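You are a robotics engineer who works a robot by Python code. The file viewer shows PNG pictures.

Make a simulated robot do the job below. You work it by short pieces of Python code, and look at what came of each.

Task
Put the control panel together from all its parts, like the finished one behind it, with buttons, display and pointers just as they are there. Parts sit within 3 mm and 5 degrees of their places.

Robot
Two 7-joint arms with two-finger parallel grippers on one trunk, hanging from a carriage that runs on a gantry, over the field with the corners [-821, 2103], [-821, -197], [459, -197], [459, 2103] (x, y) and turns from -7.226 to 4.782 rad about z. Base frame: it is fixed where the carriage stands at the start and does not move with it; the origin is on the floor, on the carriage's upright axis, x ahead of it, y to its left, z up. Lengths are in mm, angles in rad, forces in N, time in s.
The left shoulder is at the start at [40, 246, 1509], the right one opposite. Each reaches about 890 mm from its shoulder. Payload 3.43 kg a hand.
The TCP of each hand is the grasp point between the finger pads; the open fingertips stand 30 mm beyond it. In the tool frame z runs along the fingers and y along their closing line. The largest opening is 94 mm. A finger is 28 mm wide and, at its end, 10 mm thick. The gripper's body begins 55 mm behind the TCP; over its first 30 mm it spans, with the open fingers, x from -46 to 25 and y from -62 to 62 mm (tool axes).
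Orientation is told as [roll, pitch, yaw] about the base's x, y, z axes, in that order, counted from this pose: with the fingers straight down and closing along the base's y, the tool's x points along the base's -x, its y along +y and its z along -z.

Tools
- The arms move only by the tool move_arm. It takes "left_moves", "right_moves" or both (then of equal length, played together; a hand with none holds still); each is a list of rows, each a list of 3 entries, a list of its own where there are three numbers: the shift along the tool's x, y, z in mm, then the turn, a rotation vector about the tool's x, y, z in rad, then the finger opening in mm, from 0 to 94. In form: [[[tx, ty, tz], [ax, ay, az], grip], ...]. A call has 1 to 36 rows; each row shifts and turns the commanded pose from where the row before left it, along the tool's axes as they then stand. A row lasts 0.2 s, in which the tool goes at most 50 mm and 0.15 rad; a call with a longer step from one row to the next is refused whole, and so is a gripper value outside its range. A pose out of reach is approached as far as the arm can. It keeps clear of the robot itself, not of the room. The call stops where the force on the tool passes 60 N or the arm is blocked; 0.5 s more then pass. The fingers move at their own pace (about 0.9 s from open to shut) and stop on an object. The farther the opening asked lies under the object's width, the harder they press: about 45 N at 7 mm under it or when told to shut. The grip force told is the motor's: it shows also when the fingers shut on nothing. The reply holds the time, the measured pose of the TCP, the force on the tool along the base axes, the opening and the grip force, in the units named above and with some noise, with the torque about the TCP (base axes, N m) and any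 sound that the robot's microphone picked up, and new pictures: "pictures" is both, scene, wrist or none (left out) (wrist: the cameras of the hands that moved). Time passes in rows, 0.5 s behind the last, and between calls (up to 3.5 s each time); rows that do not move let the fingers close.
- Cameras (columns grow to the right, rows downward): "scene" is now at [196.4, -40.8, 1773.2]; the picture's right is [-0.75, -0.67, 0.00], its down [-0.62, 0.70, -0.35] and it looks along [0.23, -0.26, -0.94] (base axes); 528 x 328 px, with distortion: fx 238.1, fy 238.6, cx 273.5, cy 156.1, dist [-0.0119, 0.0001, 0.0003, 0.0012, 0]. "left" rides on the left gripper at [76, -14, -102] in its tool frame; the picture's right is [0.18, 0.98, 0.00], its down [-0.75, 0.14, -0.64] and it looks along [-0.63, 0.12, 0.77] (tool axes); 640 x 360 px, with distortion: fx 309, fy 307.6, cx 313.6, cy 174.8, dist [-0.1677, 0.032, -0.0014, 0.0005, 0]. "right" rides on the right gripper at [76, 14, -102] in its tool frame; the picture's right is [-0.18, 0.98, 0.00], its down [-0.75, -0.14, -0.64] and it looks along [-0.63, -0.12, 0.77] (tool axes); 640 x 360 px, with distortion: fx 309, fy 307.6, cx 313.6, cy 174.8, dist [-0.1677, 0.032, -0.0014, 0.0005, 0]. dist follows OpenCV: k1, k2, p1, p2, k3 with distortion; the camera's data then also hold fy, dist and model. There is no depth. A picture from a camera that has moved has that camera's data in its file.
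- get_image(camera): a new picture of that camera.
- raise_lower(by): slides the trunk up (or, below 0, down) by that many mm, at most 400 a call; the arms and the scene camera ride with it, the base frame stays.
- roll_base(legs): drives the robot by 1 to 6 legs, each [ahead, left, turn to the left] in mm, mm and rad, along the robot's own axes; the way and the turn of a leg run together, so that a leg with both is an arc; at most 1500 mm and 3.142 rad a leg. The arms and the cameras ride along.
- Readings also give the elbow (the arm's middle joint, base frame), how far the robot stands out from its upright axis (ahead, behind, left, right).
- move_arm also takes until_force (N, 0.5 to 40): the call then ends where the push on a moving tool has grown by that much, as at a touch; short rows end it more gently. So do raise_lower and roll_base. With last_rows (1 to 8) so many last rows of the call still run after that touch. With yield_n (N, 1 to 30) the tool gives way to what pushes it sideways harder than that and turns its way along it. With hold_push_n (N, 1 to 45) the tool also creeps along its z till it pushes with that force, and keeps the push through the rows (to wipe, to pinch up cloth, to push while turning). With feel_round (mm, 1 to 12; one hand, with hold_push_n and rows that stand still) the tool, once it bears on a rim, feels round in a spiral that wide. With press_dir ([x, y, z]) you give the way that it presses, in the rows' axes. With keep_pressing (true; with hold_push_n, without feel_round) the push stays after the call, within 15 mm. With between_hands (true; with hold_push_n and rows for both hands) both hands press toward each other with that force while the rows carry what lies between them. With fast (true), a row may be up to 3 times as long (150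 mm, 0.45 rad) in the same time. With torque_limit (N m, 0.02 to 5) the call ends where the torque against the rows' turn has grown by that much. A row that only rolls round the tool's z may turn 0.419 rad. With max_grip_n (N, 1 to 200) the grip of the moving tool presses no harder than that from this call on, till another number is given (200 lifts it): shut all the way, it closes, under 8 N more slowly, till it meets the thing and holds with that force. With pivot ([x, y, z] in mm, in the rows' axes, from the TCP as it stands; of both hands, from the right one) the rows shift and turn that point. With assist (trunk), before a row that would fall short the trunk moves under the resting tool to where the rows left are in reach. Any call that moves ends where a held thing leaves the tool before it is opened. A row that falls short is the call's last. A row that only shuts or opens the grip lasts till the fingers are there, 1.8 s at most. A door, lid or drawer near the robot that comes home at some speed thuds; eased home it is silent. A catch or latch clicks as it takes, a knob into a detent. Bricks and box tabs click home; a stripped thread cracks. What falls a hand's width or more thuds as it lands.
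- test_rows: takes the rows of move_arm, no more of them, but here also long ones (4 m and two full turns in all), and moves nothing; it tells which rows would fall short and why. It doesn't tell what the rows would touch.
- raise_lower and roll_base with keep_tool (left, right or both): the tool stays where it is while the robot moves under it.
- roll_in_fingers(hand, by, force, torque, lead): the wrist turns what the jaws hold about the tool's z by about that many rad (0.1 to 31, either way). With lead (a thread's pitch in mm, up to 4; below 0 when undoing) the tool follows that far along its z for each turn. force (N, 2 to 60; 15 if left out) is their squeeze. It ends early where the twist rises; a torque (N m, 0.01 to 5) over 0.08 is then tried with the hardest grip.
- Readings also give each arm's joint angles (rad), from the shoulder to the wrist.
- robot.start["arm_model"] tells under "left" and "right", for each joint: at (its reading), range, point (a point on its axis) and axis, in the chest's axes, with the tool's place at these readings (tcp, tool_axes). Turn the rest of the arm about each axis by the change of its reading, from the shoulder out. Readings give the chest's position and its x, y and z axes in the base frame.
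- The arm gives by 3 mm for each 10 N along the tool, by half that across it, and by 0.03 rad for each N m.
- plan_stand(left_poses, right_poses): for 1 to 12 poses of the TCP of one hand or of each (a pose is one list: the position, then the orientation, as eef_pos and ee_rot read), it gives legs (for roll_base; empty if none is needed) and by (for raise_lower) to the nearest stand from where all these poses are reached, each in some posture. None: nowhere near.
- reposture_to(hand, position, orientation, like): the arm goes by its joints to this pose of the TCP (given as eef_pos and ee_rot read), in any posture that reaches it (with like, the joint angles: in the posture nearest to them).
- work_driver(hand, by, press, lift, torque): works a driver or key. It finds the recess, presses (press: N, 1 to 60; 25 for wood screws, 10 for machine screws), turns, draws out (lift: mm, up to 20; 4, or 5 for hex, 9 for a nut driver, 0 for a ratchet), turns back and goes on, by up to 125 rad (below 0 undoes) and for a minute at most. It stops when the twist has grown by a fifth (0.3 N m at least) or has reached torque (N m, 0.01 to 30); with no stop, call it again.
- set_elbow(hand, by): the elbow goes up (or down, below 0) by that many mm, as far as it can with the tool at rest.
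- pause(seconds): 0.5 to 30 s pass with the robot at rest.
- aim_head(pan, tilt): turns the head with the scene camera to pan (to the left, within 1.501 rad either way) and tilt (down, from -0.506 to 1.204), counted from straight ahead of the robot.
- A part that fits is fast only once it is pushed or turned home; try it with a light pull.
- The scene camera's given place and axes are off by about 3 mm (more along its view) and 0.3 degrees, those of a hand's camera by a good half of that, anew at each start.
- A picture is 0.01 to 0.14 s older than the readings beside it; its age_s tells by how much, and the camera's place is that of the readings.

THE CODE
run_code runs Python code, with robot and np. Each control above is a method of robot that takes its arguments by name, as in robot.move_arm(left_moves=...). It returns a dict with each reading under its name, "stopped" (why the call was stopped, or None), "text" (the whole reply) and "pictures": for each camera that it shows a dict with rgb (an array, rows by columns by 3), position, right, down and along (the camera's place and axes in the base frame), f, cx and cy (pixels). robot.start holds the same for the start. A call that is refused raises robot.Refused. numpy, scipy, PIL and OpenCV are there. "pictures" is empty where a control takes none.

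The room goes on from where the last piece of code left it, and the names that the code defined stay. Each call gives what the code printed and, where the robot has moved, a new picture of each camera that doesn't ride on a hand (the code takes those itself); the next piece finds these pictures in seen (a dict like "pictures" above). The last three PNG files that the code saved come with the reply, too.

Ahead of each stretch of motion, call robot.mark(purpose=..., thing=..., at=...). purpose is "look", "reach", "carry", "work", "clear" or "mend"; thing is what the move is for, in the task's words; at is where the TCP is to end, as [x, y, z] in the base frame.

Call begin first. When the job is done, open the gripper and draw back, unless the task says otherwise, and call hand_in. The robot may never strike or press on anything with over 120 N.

Request:
begin()

```text
The code runs in /workdir/runs/start0.
time: 0.0
left_eef_pos: [500.9, -13.1, 1158.1]
left_ee_rot: [0.0, -0.001, -0.001]
left_ft_force: [0.0, -0.9, -0.5]
left_moment: [0.0, 0.0, 0.01]
left_opening: 94.0
left_grasp_force: 0.1
left_joint angles: [0.468, -0.183, -0.564, 1.51, 0.244, -2.011, 0.36]
left_elbow: [214.3, 169.4, 1225.9]
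right_eef_pos: [167.0, -626.3, 1148.1]
right_ee_rot: [0.001, -0.001, 0.0]
right_ft_force: [-0.5, 0.3, 0.3]
right_moment: [-0.01, 0.02, -0.02]
right_opening: 94.1
right_grasp_force: 0.1
right_joint angles: [0.258, 2.089, -1.246, 1.967, -0.545, 0.168, 1.655]
right_elbow: [14.4, -553.0, 1647.9]
trunk travel left (down, up): [-662.0, 119.0]
robot x, y, heading: [2.0, -0.7, -0.001]
stands out: [550.0, 94.0, 313.0, 689.0]
chest position: [-0.5, 1.1, 1510.2]
chest axes: [[1.0, 0.0, 0.0], [0.0, 1.0, 0.0], [0.0, 0.0, 1.0]]
head pan, tilt: [-0.843, 1.216]
at 0 s; pictures: scene
```

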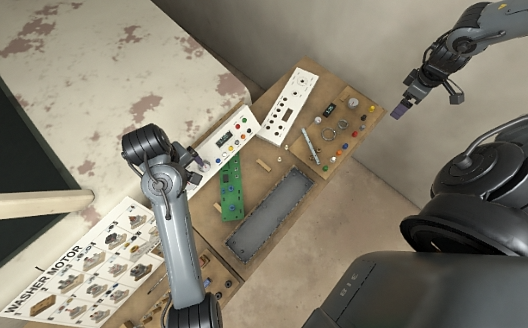

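```python
import numpy as np, cv2
from PIL import Image
print(robot.start.keys())
for k,v in robot.start.items():
    if k not in('pictures','text'): print(k, v)
def save(p,name,scale=1):
    im=Image.fromarray(p['rgb'] if isinstance(p,dict) else p)
    if scale!=1: im=im.resize((int(im.width*scale),int(im.height*scale)),Image.LANCZOS)
    im.save(name)
P={}
for c in ['scene','left','right']:
    r=robot.get_image(c)
    print(r.keys())
    P[c]=r['pictures'][c]
    print({k:v for k,v in P[c].items() if k!='rgb'})
save(P['scene'],'s.png',3);save(P['left'],'l.png',2);save(P['right'],'r.png',2)
```

```text
dict_keys(['stopped', 'text', 'time', 'left_eef_pos', 'left_ee_rot', 'left_ft_force', 'left_moment', 'left_opening', 'left_grasp_force', 'left_joint angles', 'left_elbow', 'right_eef_pos', 'right_ee_rot', 'right_ft_force', 'right_moment', 'right_opening', 'right_grasp_force', 'right_joint angles', 'right_elbow', 'trunk travel left (down, up)', 'robot x, y, heading', 'stands out', 'chest position', 'chest axes', 'head pan, tilt', 'pictures', 'arm_model'])
stopped None
time 0.0
left_eef_pos [500.9, -13.1, 1158.1]
left_ee_rot [0.0, -0.001, -0.001]
left_ft_force [0.0, -0.9, -0.5]
left_moment [0.0, 0.0, 0.01]
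left_opening 94.0
left_grasp_force 0.1
left_joint angles [0.468, -0.183, -0.564, 1.51, 0.244, -2.011, 0.36]
left_elbow [214.3, 169.4, 1225.9]
right_eef_pos [167.0, -626.3, 1148.1]
right_ee_rot [0.001, -0.001, 0.0]
right_ft_force [-0.5, 0.3, 0.3]
right_moment [-0.01, 0.02, -0.02]
right_opening 94.1
right_grasp_force 0.1
right_joint angles [0.258, 2.089, -1.246, 1.967, -0.545, 0.168, 1.655]
right_elbow [14.4, -553.0, 1647.9]
trunk travel left (down, up) [-662.0, 119.0]
robot x, y, heading [2.0, -0.7, -0.001]
stands out [550.0, 94.0, 313.0, 689.0]
chest position [-0.5, 1.1, 1510.2]
chest axes [[1.0, 0.0, 0.0], [0.0, 1.0, 0.0], [0.0, 0.0, 1.0]]
head pan, tilt [-0.843, 1.216]
arm_model {'left': {'at': [0.46775, -0.18396, -0.56304, 1.50884, 0.24365, -2.0101, 0.36024], 'range': [[-1.15192, 2.96706], [-0.40143, 2.56563], [-2.56563, 2.56563], [0.03491, 2.51327], [-1.46608, 1.46608], [-2.00713, 2.00713], [-3.00197, 3.00197]], 'point': [[40.0, 173.2, 0.0], [40.0, 246.2, 0.0], [85.1, 227.6, -89.2], [212.4, 167.8, -282.6], [433.4, 11.7, -193.9], [499.6, -13.2, -160.7], [499.7, -13.3, -215.7]], 'axis': [[0.0, -1.0, 0.0], [0.8926, 0.0, 0.4509], [-0.4433, 0.1829, 0.8775], [-0.5461, -0.8314, -0.1026], [-0.3985, 0.1501, 0.9048], [-0.3523, -0.9359, 0.0001], [-0.0005, 0.0004, 1.0]], 'slides': [False, False, False, False, False, False, False], 'tcp': [499.7, -13.3, -350.7], 'tool_axes': [[-1.0, -0.0002, -0.0005], [-0.0002, 1.0, -0.0004], [0.0005, -0.0004, -1.0]]}, 'right': {'at': [0.25918, 2.08881, -1.24617, 1.96646, -0.54454, 0.1672, 1.6551], 'range': [[-1.15192, 2.96706], [-0.40143, 2.56563], [-2.56563, 2.56563], [0.03491, 2.51327], [-1.46608, 1.46608], [-2.00713, 2.00713], [-3.00197, 3.00197]], 'point': [[40.0, -173.2, 0.0], [40.0, -246.2, 0.0], [27.1, -334.5, 48.7], [13.3, -555.2, 139.8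], [165.3, -613.7, -93.7], [166.4, -626.7, -170.8], [166.4, -626.7, -225.8]], 'axis': [[0.0, -1.0, 0.0], [-0.9666, 0.0, -0.2563], [-0.1269, -0.8688, 0.4786], [0.8451, 0.1579, 0.5108], [0.0831, -0.9826, 0.1663], [0.9964, 0.0843, 0.0], [0.0, 0.0001, -1.0]], 'slides': [False, False, False, False, False, False, False], 'tcp': [166.4, -626.6, -360.8], 'tool_axes': [[-1.0, -0.0001, 0.0], [-0.0001, 1.0, 0.0001], [0.0, 0.0001, -1.0]]}}
Traceback (most recent call last):
  File "code1", line 13, in <module>
    r=robot.get_image(c)
TypeError: Robot.__getattr__.<locals>.call() takes 0 positional arguments but 1 was given
at 0 s; pictures: none, as the robot has not moved
```

```python
P={}
for c in ['scene','left','right']:
    r=robot.get_image(camera=c)
    print(r.keys())
    P[c]=r['pictures'][c]
    print({k:v for k,v in P[c].items() if k!='rgb'})
save(P['scene'],'s.png',3);save(P['left'],'l.png',2);save(P['right'],'r.png',2)
```

```text
dict_keys(['stopped', 'text', 'taken', 'pictures'])
{'position': array([ 196.4,  -40.8, 1773.2]), 'right': array([-0.7464, -0.6655,  0.    ]), 'down': array([-0.6242,  0.7001, -0.3467]), 'along': array([ 0.2307, -0.2588, -0.938 ]), 'f': 238.1, 'cx': 273.5, 'cy': 156.1, 'fy': 238.6, 'dist': array([-0.0119,  0.0001,  0.0003,  0.0012,  0.    ]), 'model': 'radial', 'age_s': 0.091}
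dict_keys(['stopped', 'text', 'taken', 'pictures'])
{'position': array([ 422.9,  -28.8, 1260.4]), 'right': array([-1.856e-01,  9.827e-01,  9.000e-04]), 'down': array([0.7539, 0.1418, 0.6415]), 'along': array([ 0.6301,  0.1196, -0.7672]), 'f': 309.0, 'cx': 313.6, 'cy': 174.8, 'fy': 307.6, 'dist': array([-0.1677,  0.032 , -0.0014,  0.0005,  0.    ]), 'model': 'radial', 'age_s': 0.077}
dict_keys(['stopped', 'text', 'taken', 'pictures'])
{'position': array([  90.7, -611.7, 1250.7]), 'right': array([1.836e-01, 9.830e-01, 4.000e-04]), 'down': array([ 0.7537, -0.1411,  0.6419]), 'along': array([ 0.631 , -0.1176, -0.7668]), 'f': 309.0, 'cx': 313.6, 'cy': 174.8, 'fy': 307.6, 'dist': array([-0.1677,  0.032 , -0.0014,  0.0005,  0.    ]), 'model': 'radial', 'age_s': 0.088}
at 0 s; pictures: s.png, l.png, r.png
```

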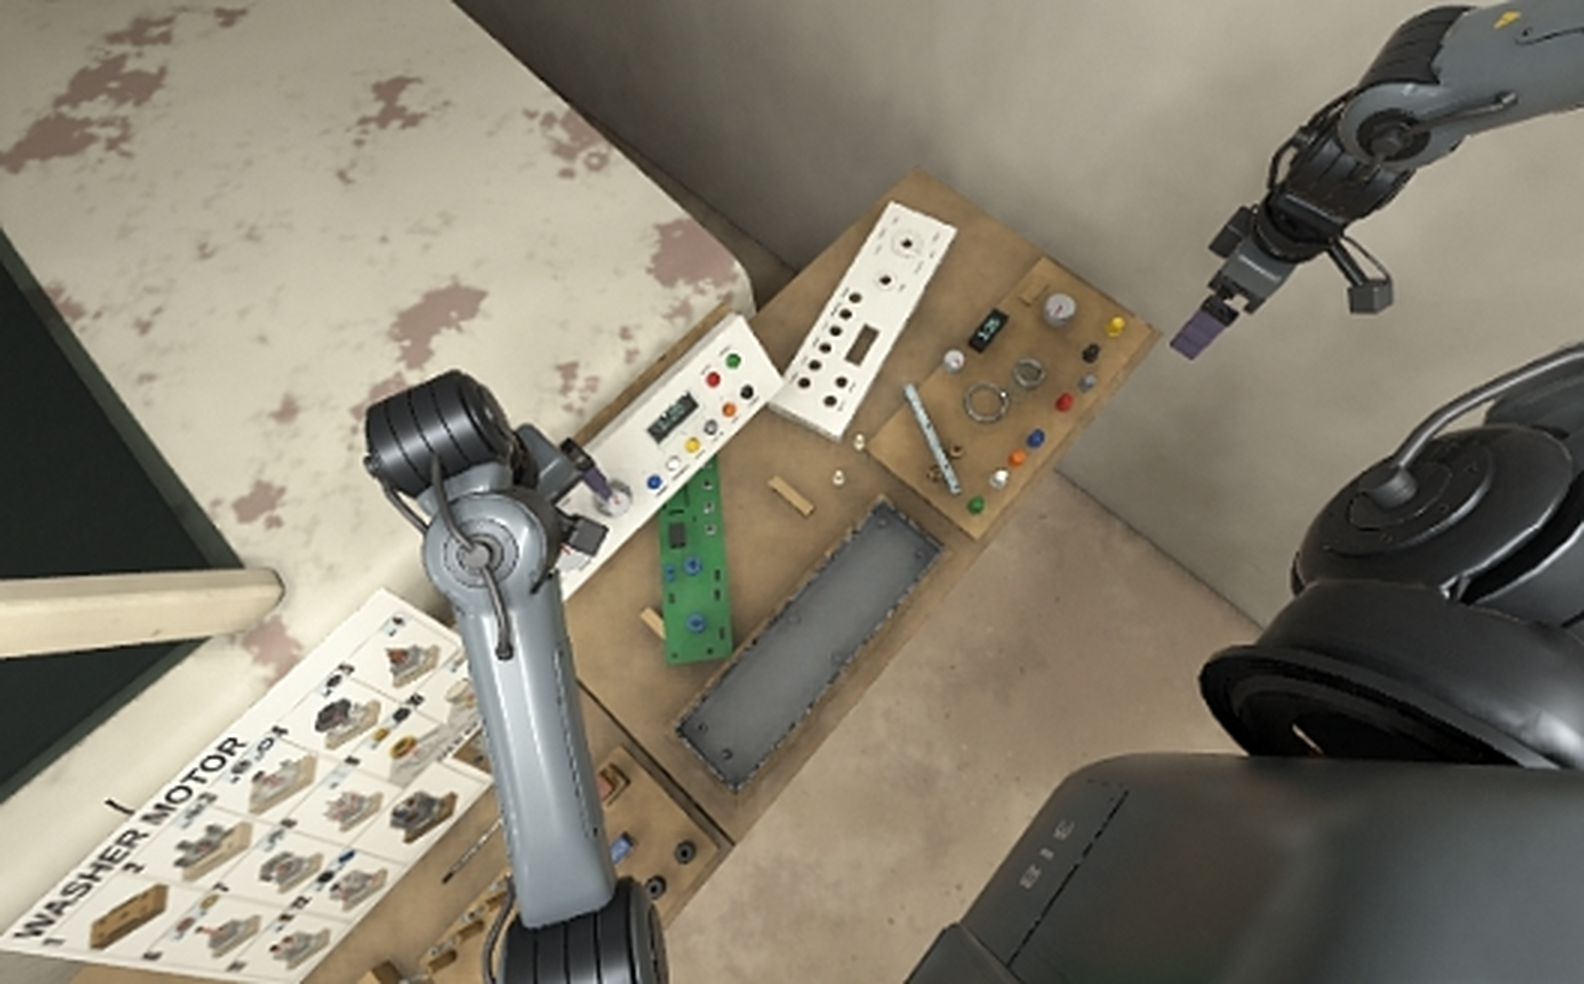

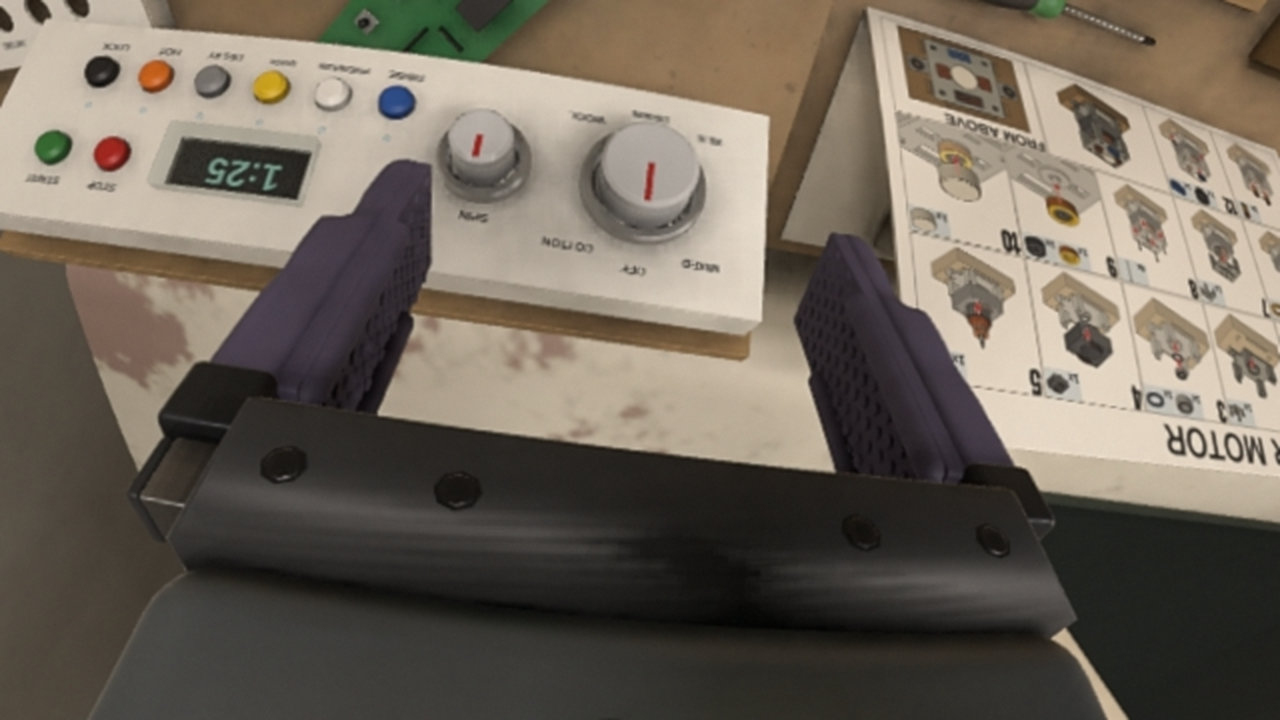

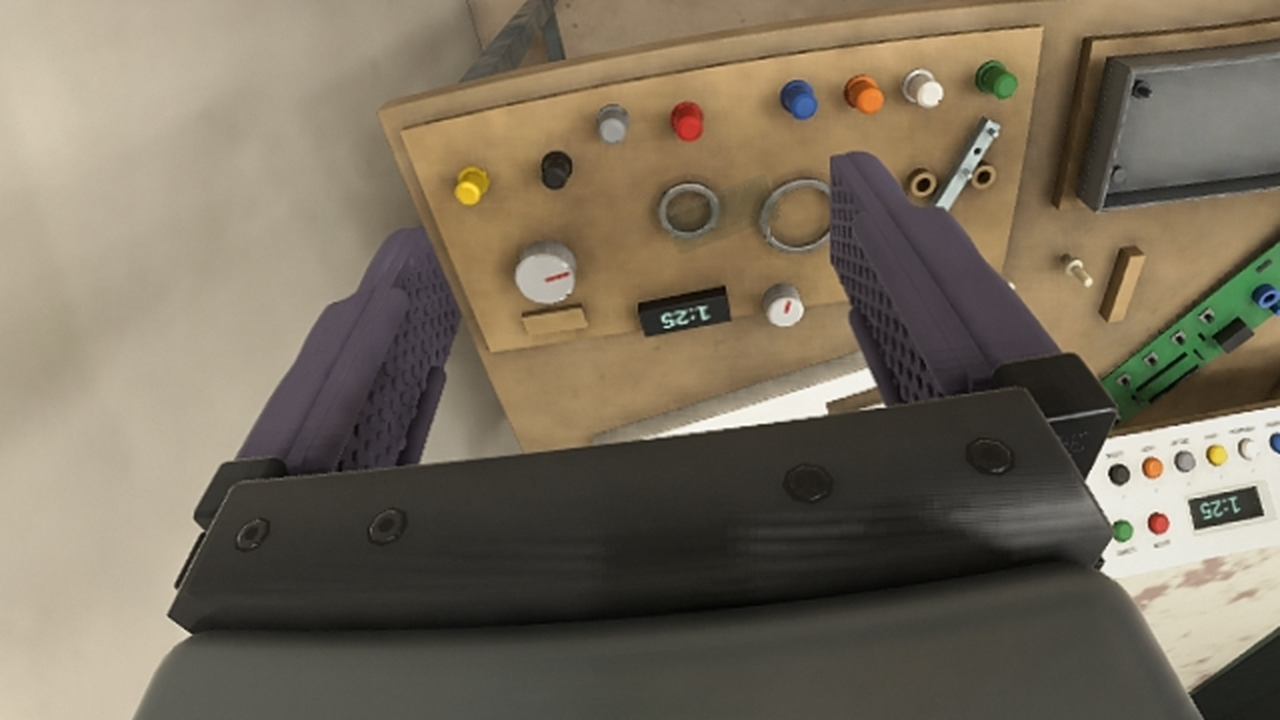

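```python
def grab(c,n=6):
    ps=[robot.get_image(camera=c)['pictures'][c] for _ in range(n)]
    p=dict(ps[-1]); p['rgb']=np.clip(np.mean([q['rgb'].astype(float) for q in ps],0)+.5,0,255).astype(np.uint8)
    for k in ['position','right','down','along']:
        p[k]=np.mean([q[k] for q in ps],0)
    return p
def KD(p): return np.array([[p['f'],0,p['cx']],[0,p.get('fy',p['f']),p['cy']],[0,0,1.]]), np.array(p['dist'],float)
def Rc(p):
    R=np.array([p['right'],p['down'],p['along']],float)
    U,_,V=np.linalg.svd(R); return U@V
def ray(p,uv):
    K,D=KD(p)
    x=cv2.undistortPointsIter(np.array(uv,float).reshape(-1,1,2),K,D,None,None,(3,100,1e-9)).reshape(-1,2)
    d=np.c_[x,np.ones(len(x))]@Rc(p)
    d/=np.linalg.norm(d,axis=1)[:,None]
    return d if np.ndim(uv)>1 else d[0]
def onz(p,uv,z):
    d=ray(p,uv); o=np.array(p['position'])
    return o+d*((z-o[2])/d[...,2])[...,None] if d.ndim>1 else o+d*(z-o[2])/d[2]
def proj(p,X):
    X=np.array(X,float); s=X.shape[:-1]
    c=(X.reshape(-1,3)-p['position'])@Rc(p).T
    x=c[:,0]/c[:,2];y=c[:,1]/c[:,2];r2=x*x+y*y
    k1,k2,p1,p2,k3=p['dist']
    g=1+k1*r2+k2*r2**2+k3*r2**3
    u=p['f']*(x*g+2*p1*x*y+p2*(r2+2*x*x))+p['cx']
    v=p['fy']*(y*g+p1*(r2+2*y*y)+2*p2*x*y)+p['cy']
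    bad=c[:,2]<=0; u[bad]=-1e4; v[bad]=-1e4
    return np.stack([u,v],-1).reshape(s+(2,))
def tri(*obs):
    A=np.zeros((3,3));b=np.zeros(3)
    for p,uv in obs:
        d=ray(p,uv);M=np.eye(3)-np.outer(d,d);A+=M;b+=M@p['position']
    X=np.linalg.solve(A,b)
    return X.round(1),[np.round(np.linalg.norm(proj(p,X)-uv),1) for p,uv in obs]
from PIL import ImageDraw
def crop(p,u0,v0,u1,v1,s,name,step=10,marks=None,gamma=1):
    rgb=p['rgb'] if isinstance(p,dict) else p
    if gamma!=1: rgb=(255*(rgb/255.)**gamma).astype(np.uint8)
    im=Image.fromarray(rgb).crop((u0,v0,u1,v1)).resize(((u1-u0)*s,(v1-v0)*s),Image.BICUBIC)
    d=ImageDraw.Draw(im)
    for u in range((u0+step-1)//step*step,u1,step):
        x=(u-u0+.5)*s; d.line([x,0,x,8],fill=(255,255,0)); d.text((x+2,8),str(u),fill=(255,255,0))
    for v in range((v0+step-1)//step*step,v1,step):
        y=(v-v0+.5)*s; d.line([0,y,8,y],fill=(255,255,0)); d.text((10,y-5),str(v),fill=(255,255,0))
    if marks is not None:
        for u,v in np.array(marks).reshape(-1,2):
            x=(u-u0+.5)*s;y=(v-v0+.5)*s; d.ellipse([x-1.5,y-1.5,x+1.5,y+1.5],fill=(255,0,255))
    im.save(name)
P0={c:grab(c,10) for c in ['scene','left','right']}
print([np.abs(P0[c]['rgb'].astype(int)-P[c]['rgb']).mean() for c in P0])
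crop(P0['scene'],240,50,400,190,8,'a.png')
crop(P0['right'],200,0,430,190,6,'b.png')
crop(P0['right'],400,0,640,230,5,'c.png')
```

```text
[np.float64(0.6166909183296378), np.float64(1.4266290509259258), np.float64(1.2352445023148149)]
at 0 s; pictures: a.png, b.png, c.png
```

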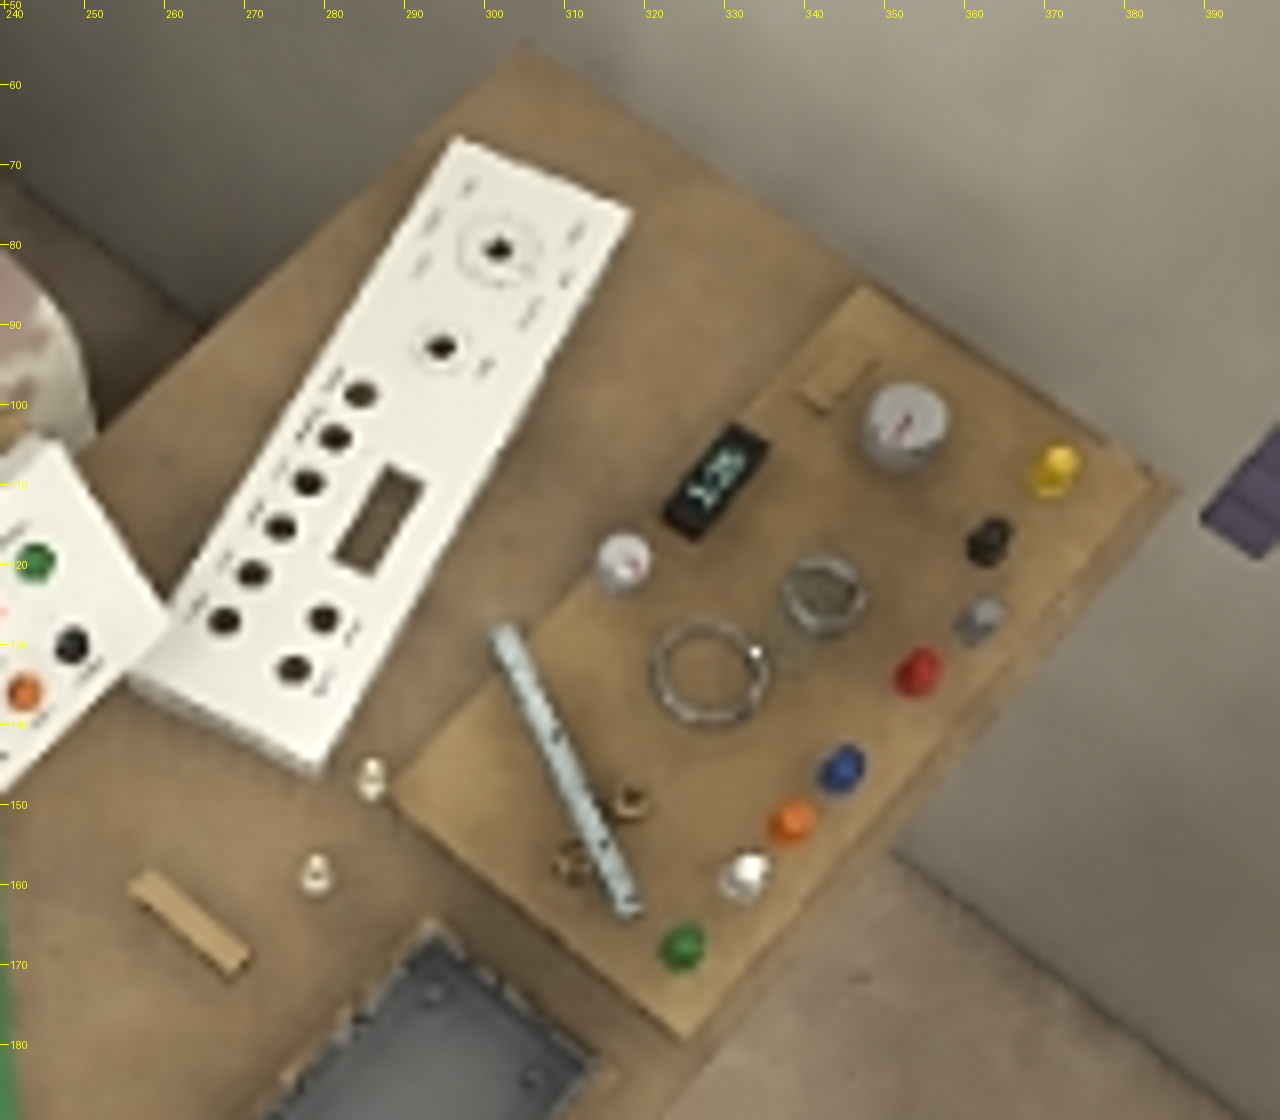

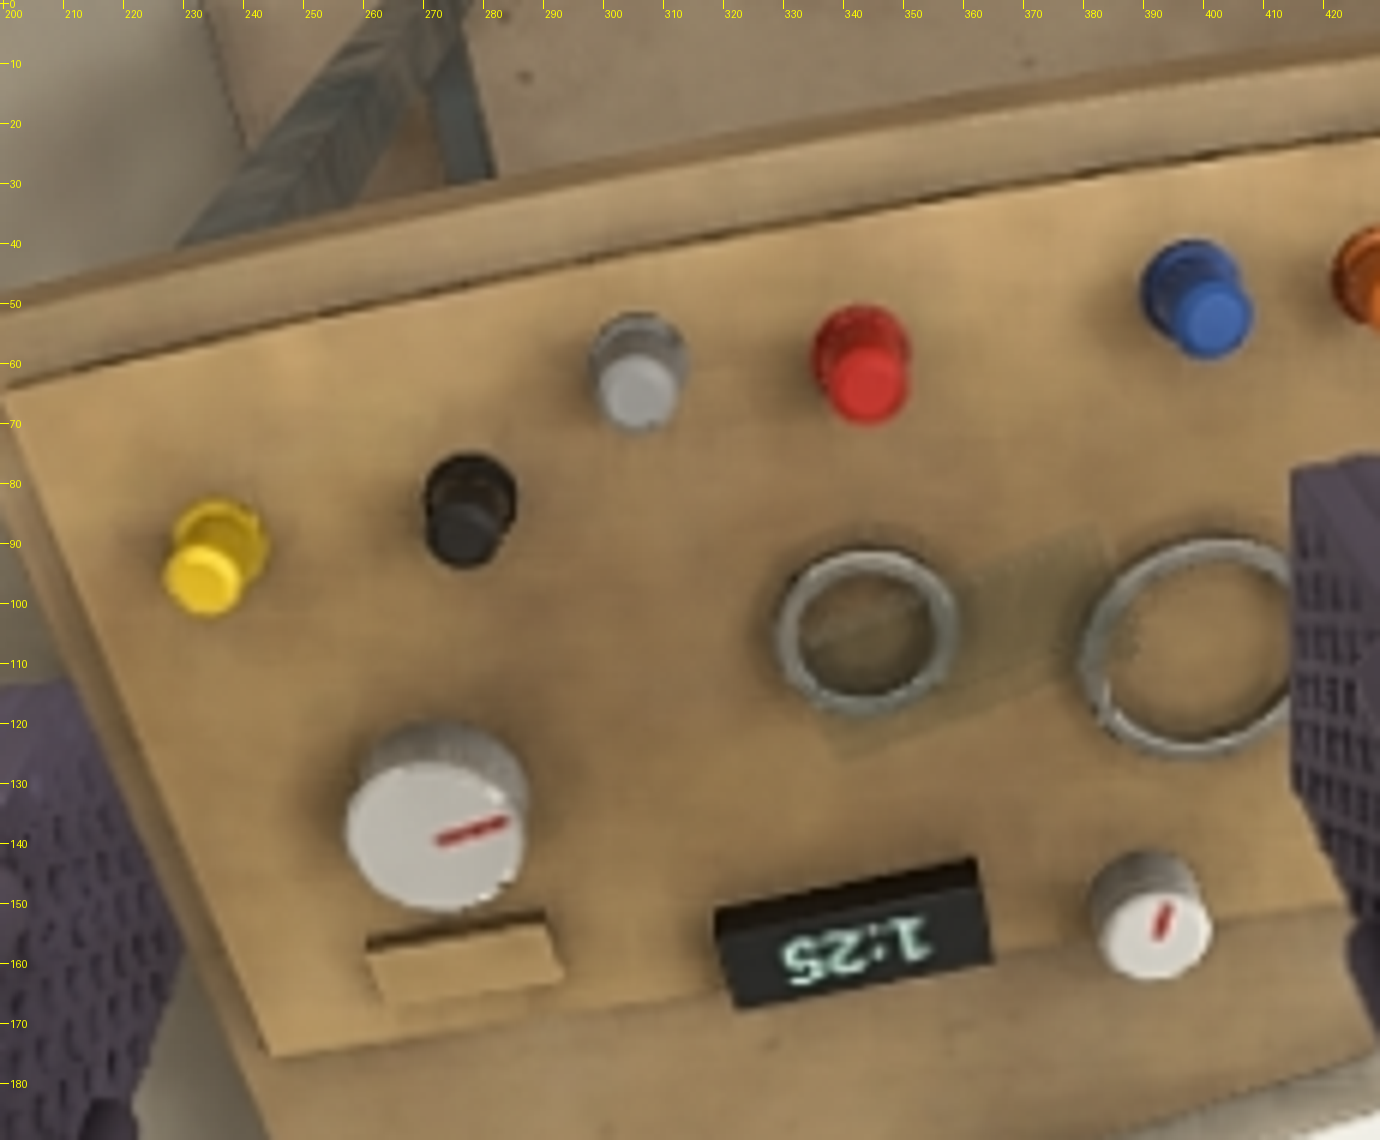

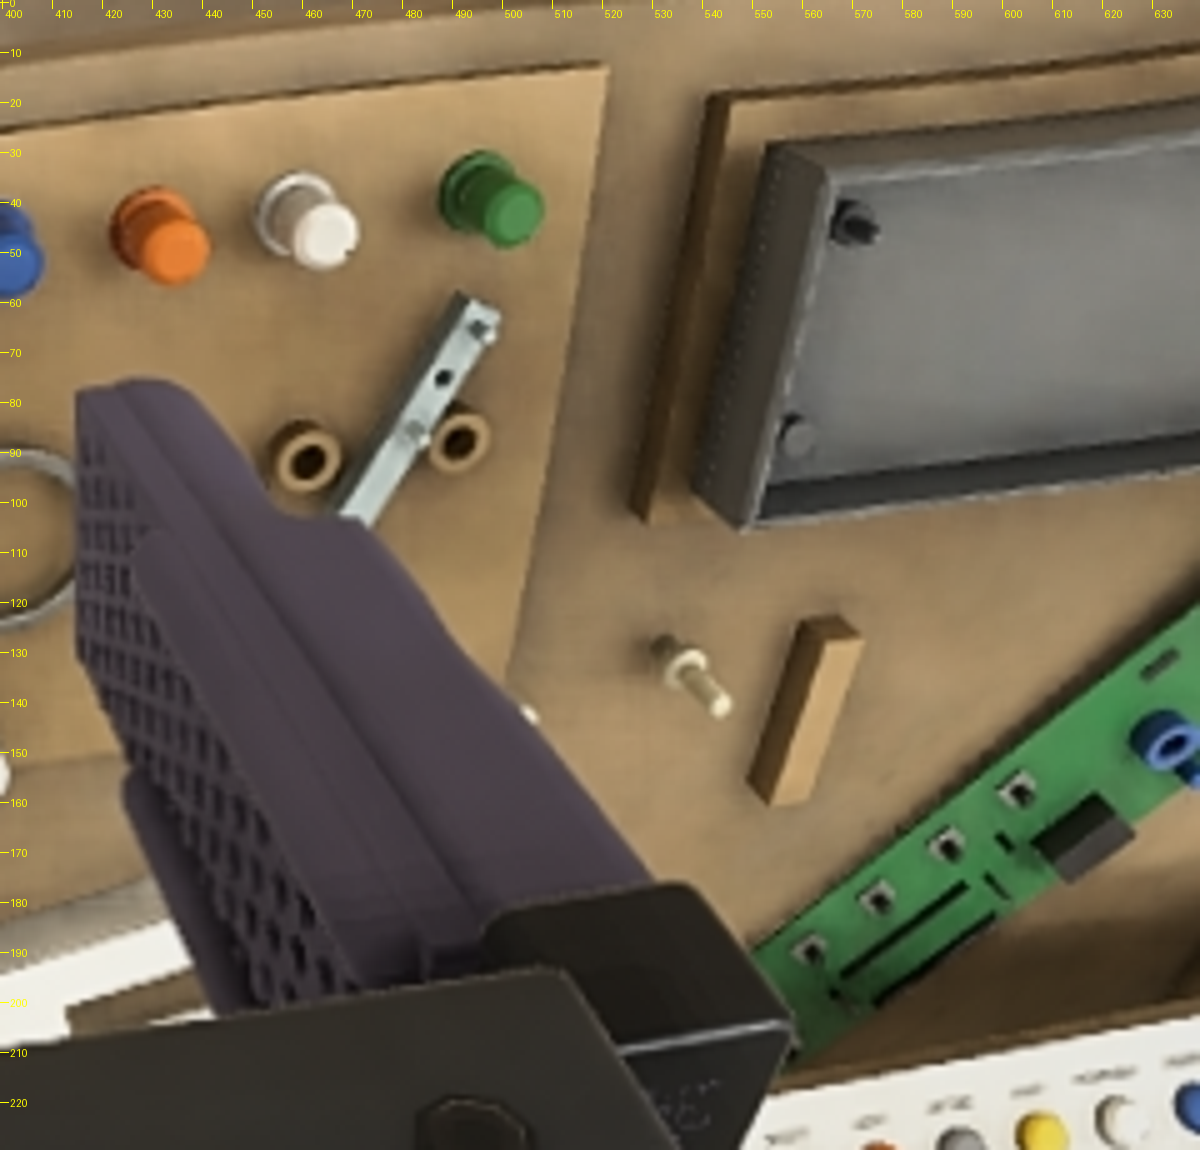

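```python
crop(P0['scene'],180,95,325,275,7,'a.png')
crop(P0['left'],0,0,220,150,7,'b.png')
crop(P0['left'],200,0,400,190,7,'c.png')
print(tri((P0['scene'],(372,107.3)),(P0['right'],(233.3,96))))
print(tri((P0['scene'],(325,167.5)),(P0['right'],(501.8,42))))
print(tri((P0['scene'],(347.5,85)),(P0['right'],(244.7,175.3))))
print(tri((P0['scene'],(325,179.5)),(P0['right'],(521.3,12.6))))
print(tri((P0['scene'],(244,119.7)),(P0['left'],(26,73))))
```

```text
(array([ 249. , -752.3,  864.3]), [np.float64(0.2), np.float64(0.7)])
(array([ 233.3, -391.7,  865.3]), [np.float64(0.2), np.float64(0.6)])
(array([ 401.7, -789.9,  847.3]), [np.float64(0.1), np.float64(0.2)])
(array([ 202.9, -358.5,  847.6]), [np.float64(0.3), np.float64(1.0)])
(array([ 556. , -284.9, 1010.1]), [np.float64(0.3), np.float64(1.3)])
at 0 s; pictures: a.png, b.png, c.png
```

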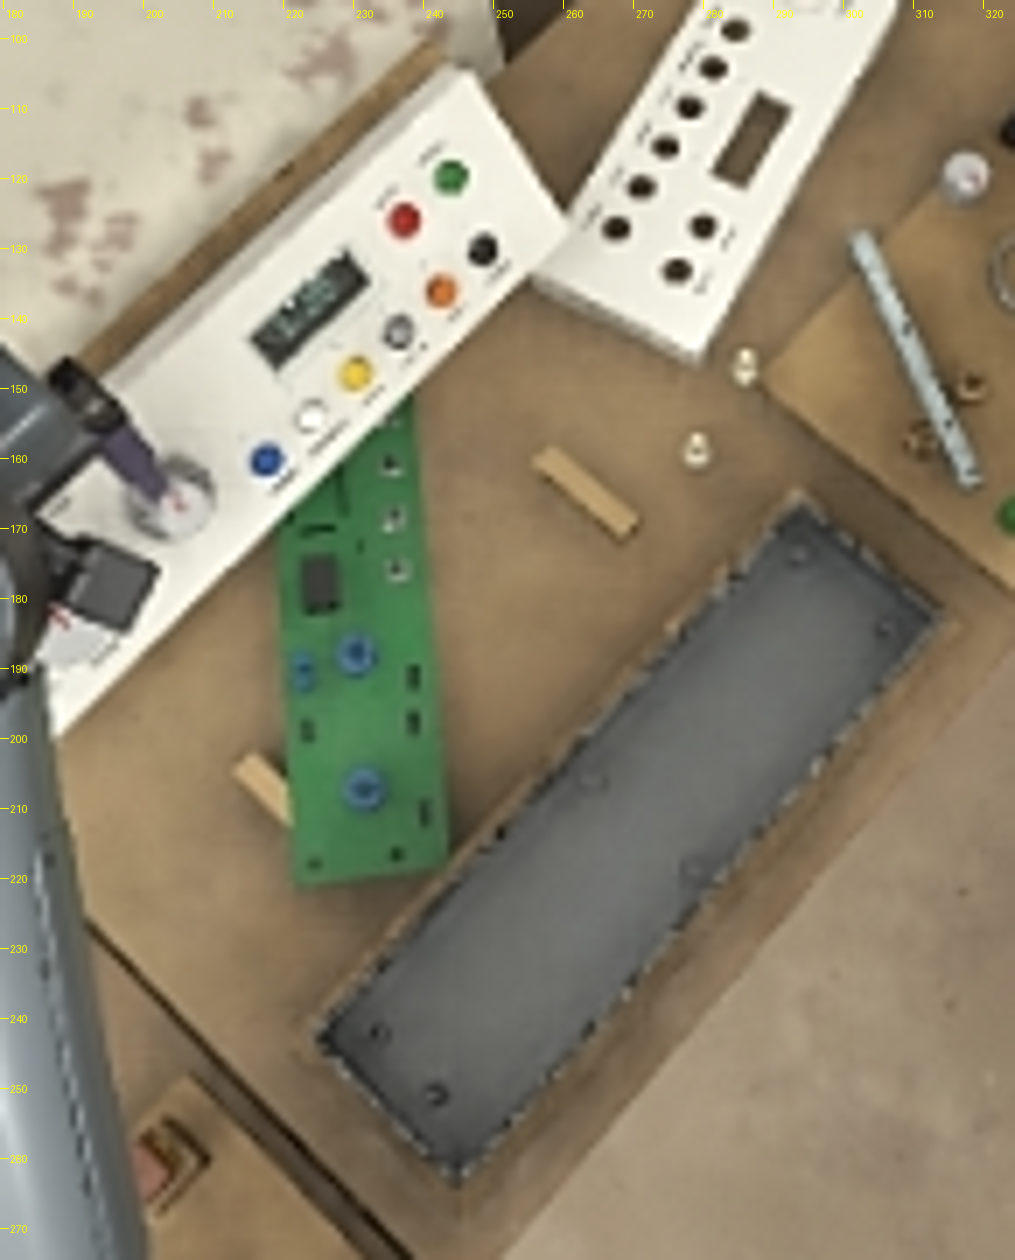

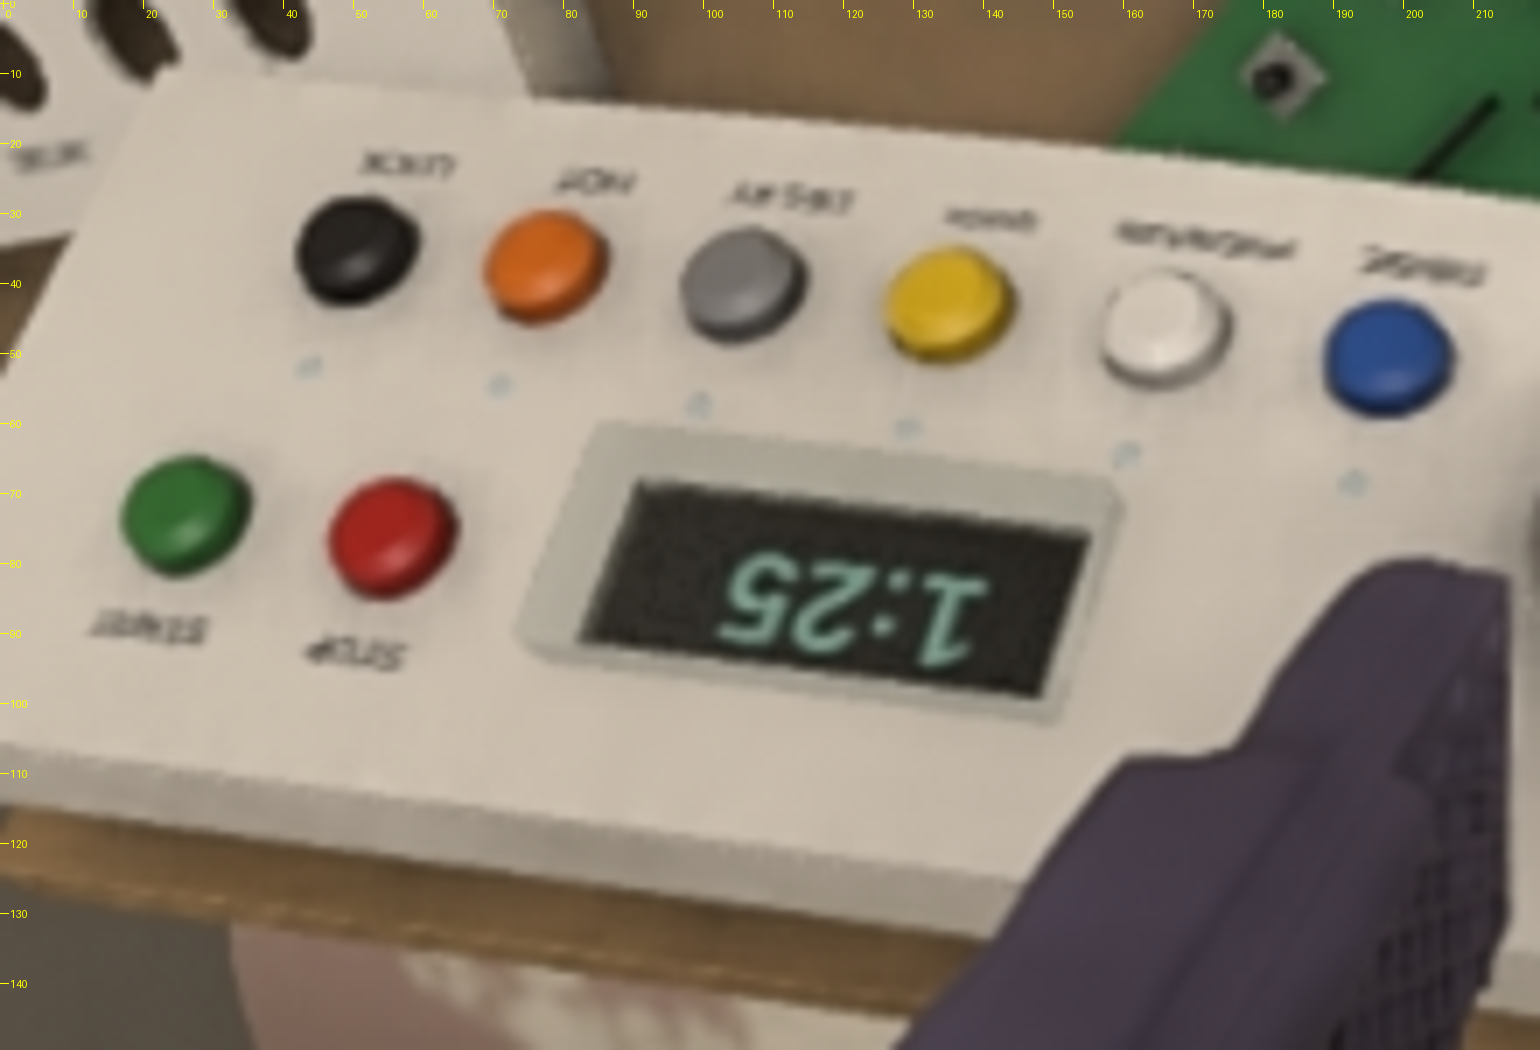

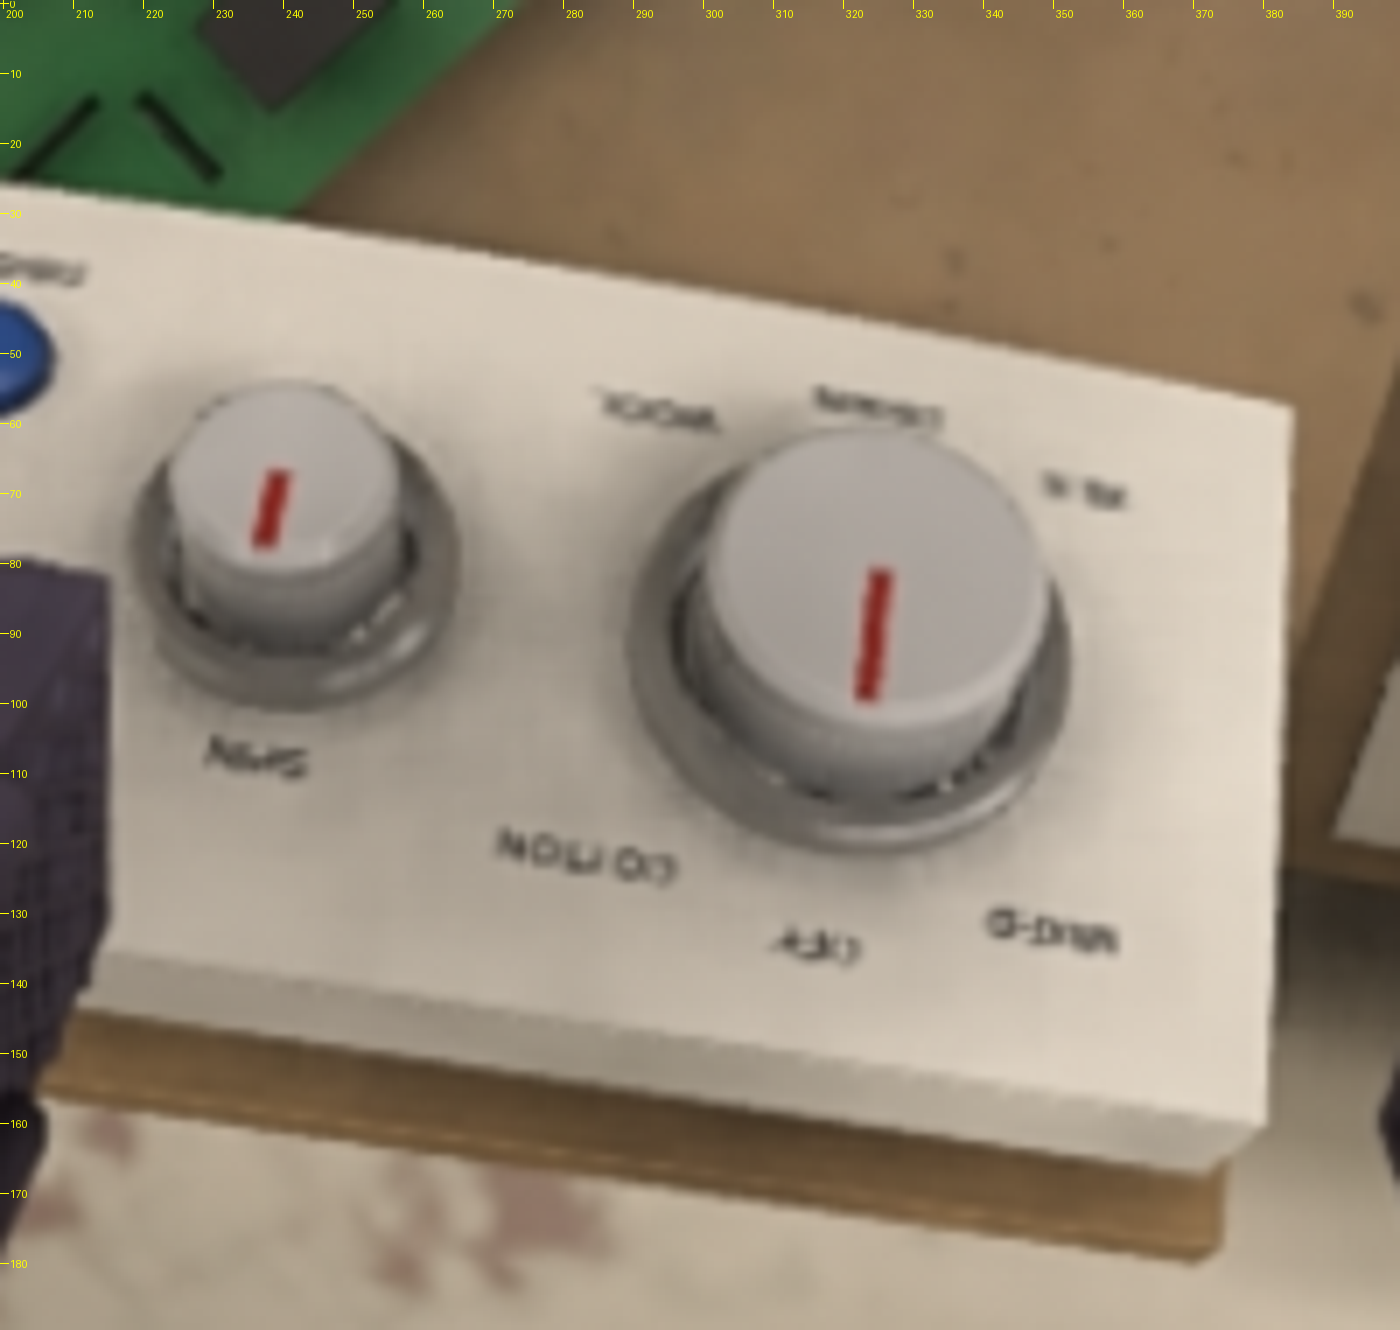

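```python
def ortho(p,x0,x1,y0,y1,z,s=2,name=None,step=20,marks=None,gamma=1,grid=False):
    # up = +x, left = +y
    H=int((x1-x0)*s);W=int((y1-y0)*s)
    xs=x1-(np.arange(H)+.5)/s; ys=y1-(np.arange(W)+.5)/s
    X,Y=np.meshgrid(xs,ys,indexing='ij')
    Z=z(X,Y) if callable(z) else np.full_like(X,z)
    uv=proj(p,np.stack([X,Y,Z],-1)).astype(np.float32)
    out=cv2.remap(p['rgb'],uv[...,0],uv[...,1],cv2.INTER_CUBIC)
    if gamma!=1: out=(255*(out/255.)**gamma).astype(np.uint8)
    if name:
        im=Image.fromarray(out);d=ImageDraw.Draw(im)
        for x in range(int(np.ceil(x0/step))*step,int(x1),step):
            v=(x1-x)*s;d.line([0,v,8,v],fill=(255,255,0));d.text((10,v-5),str(x),fill=(255,255,0))
            if grid:
                for y in range(int(np.ceil(y0/step))*step,int(y1),step):
                    u=(y1-y)*s; d.point([(u,v),(u+1,v),(u-1,v),(u,v+1),(u,v-1)],fill=(255,255,0))
        for y in range(int(np.ceil(y0/step))*step,int(y1),step):
            u=(y1-y)*s;d.line([u,0,u,8],fill=(255,255,0));d.text((u+2,8),str(y),fill=(255,255,0))
        if marks is not None:
            for m in marks:
                u=(y1-m[1])*s;v=(x1-m[0])*s;d.ellipse([u-2,v-2,u+2,v+2],fill=(255,0,255))
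        im.save(name)
    return out
ortho(P0['scene'],150,750,-850,150,847,1.6,'a.png',50,grid=True)
ortho(P0['right'],150,600,-850,-150,847,2.2,'b.png',50,grid=True)
for nm,a,b,c in [('green',(244,119.7),(26,73),(561,266)),('red',(237.5,126),(55.3,76),(579,262)),('black',(248.5,130),(50,35),(559.5,237)),('blue',(217.7,160),(197.5,50),None)]:
    o=[(P0['scene'],a),(P0['left'],b)]
    if c:o.append((P0['right'],c))
    print(nm,tri(*o))
```

```text
green (array([ 556.5, -285.3, 1009.9]), [np.float64(0.3), np.float64(1.5), np.float64(0.4)])
red (array([ 556. , -251.5, 1010.1]), [np.float64(0.3), np.float64(1.4), np.float64(0.3)])
black (array([ 530.3, -277.4,  972.2]), [np.float64(0.5), np.float64(1.6), np.float64(0.4)])
blue (array([ 524.9, -116.5,  986. ]), [np.float64(0.4), np.float64(1.7)])
at 0 s; pictures: a.png, b.png
```

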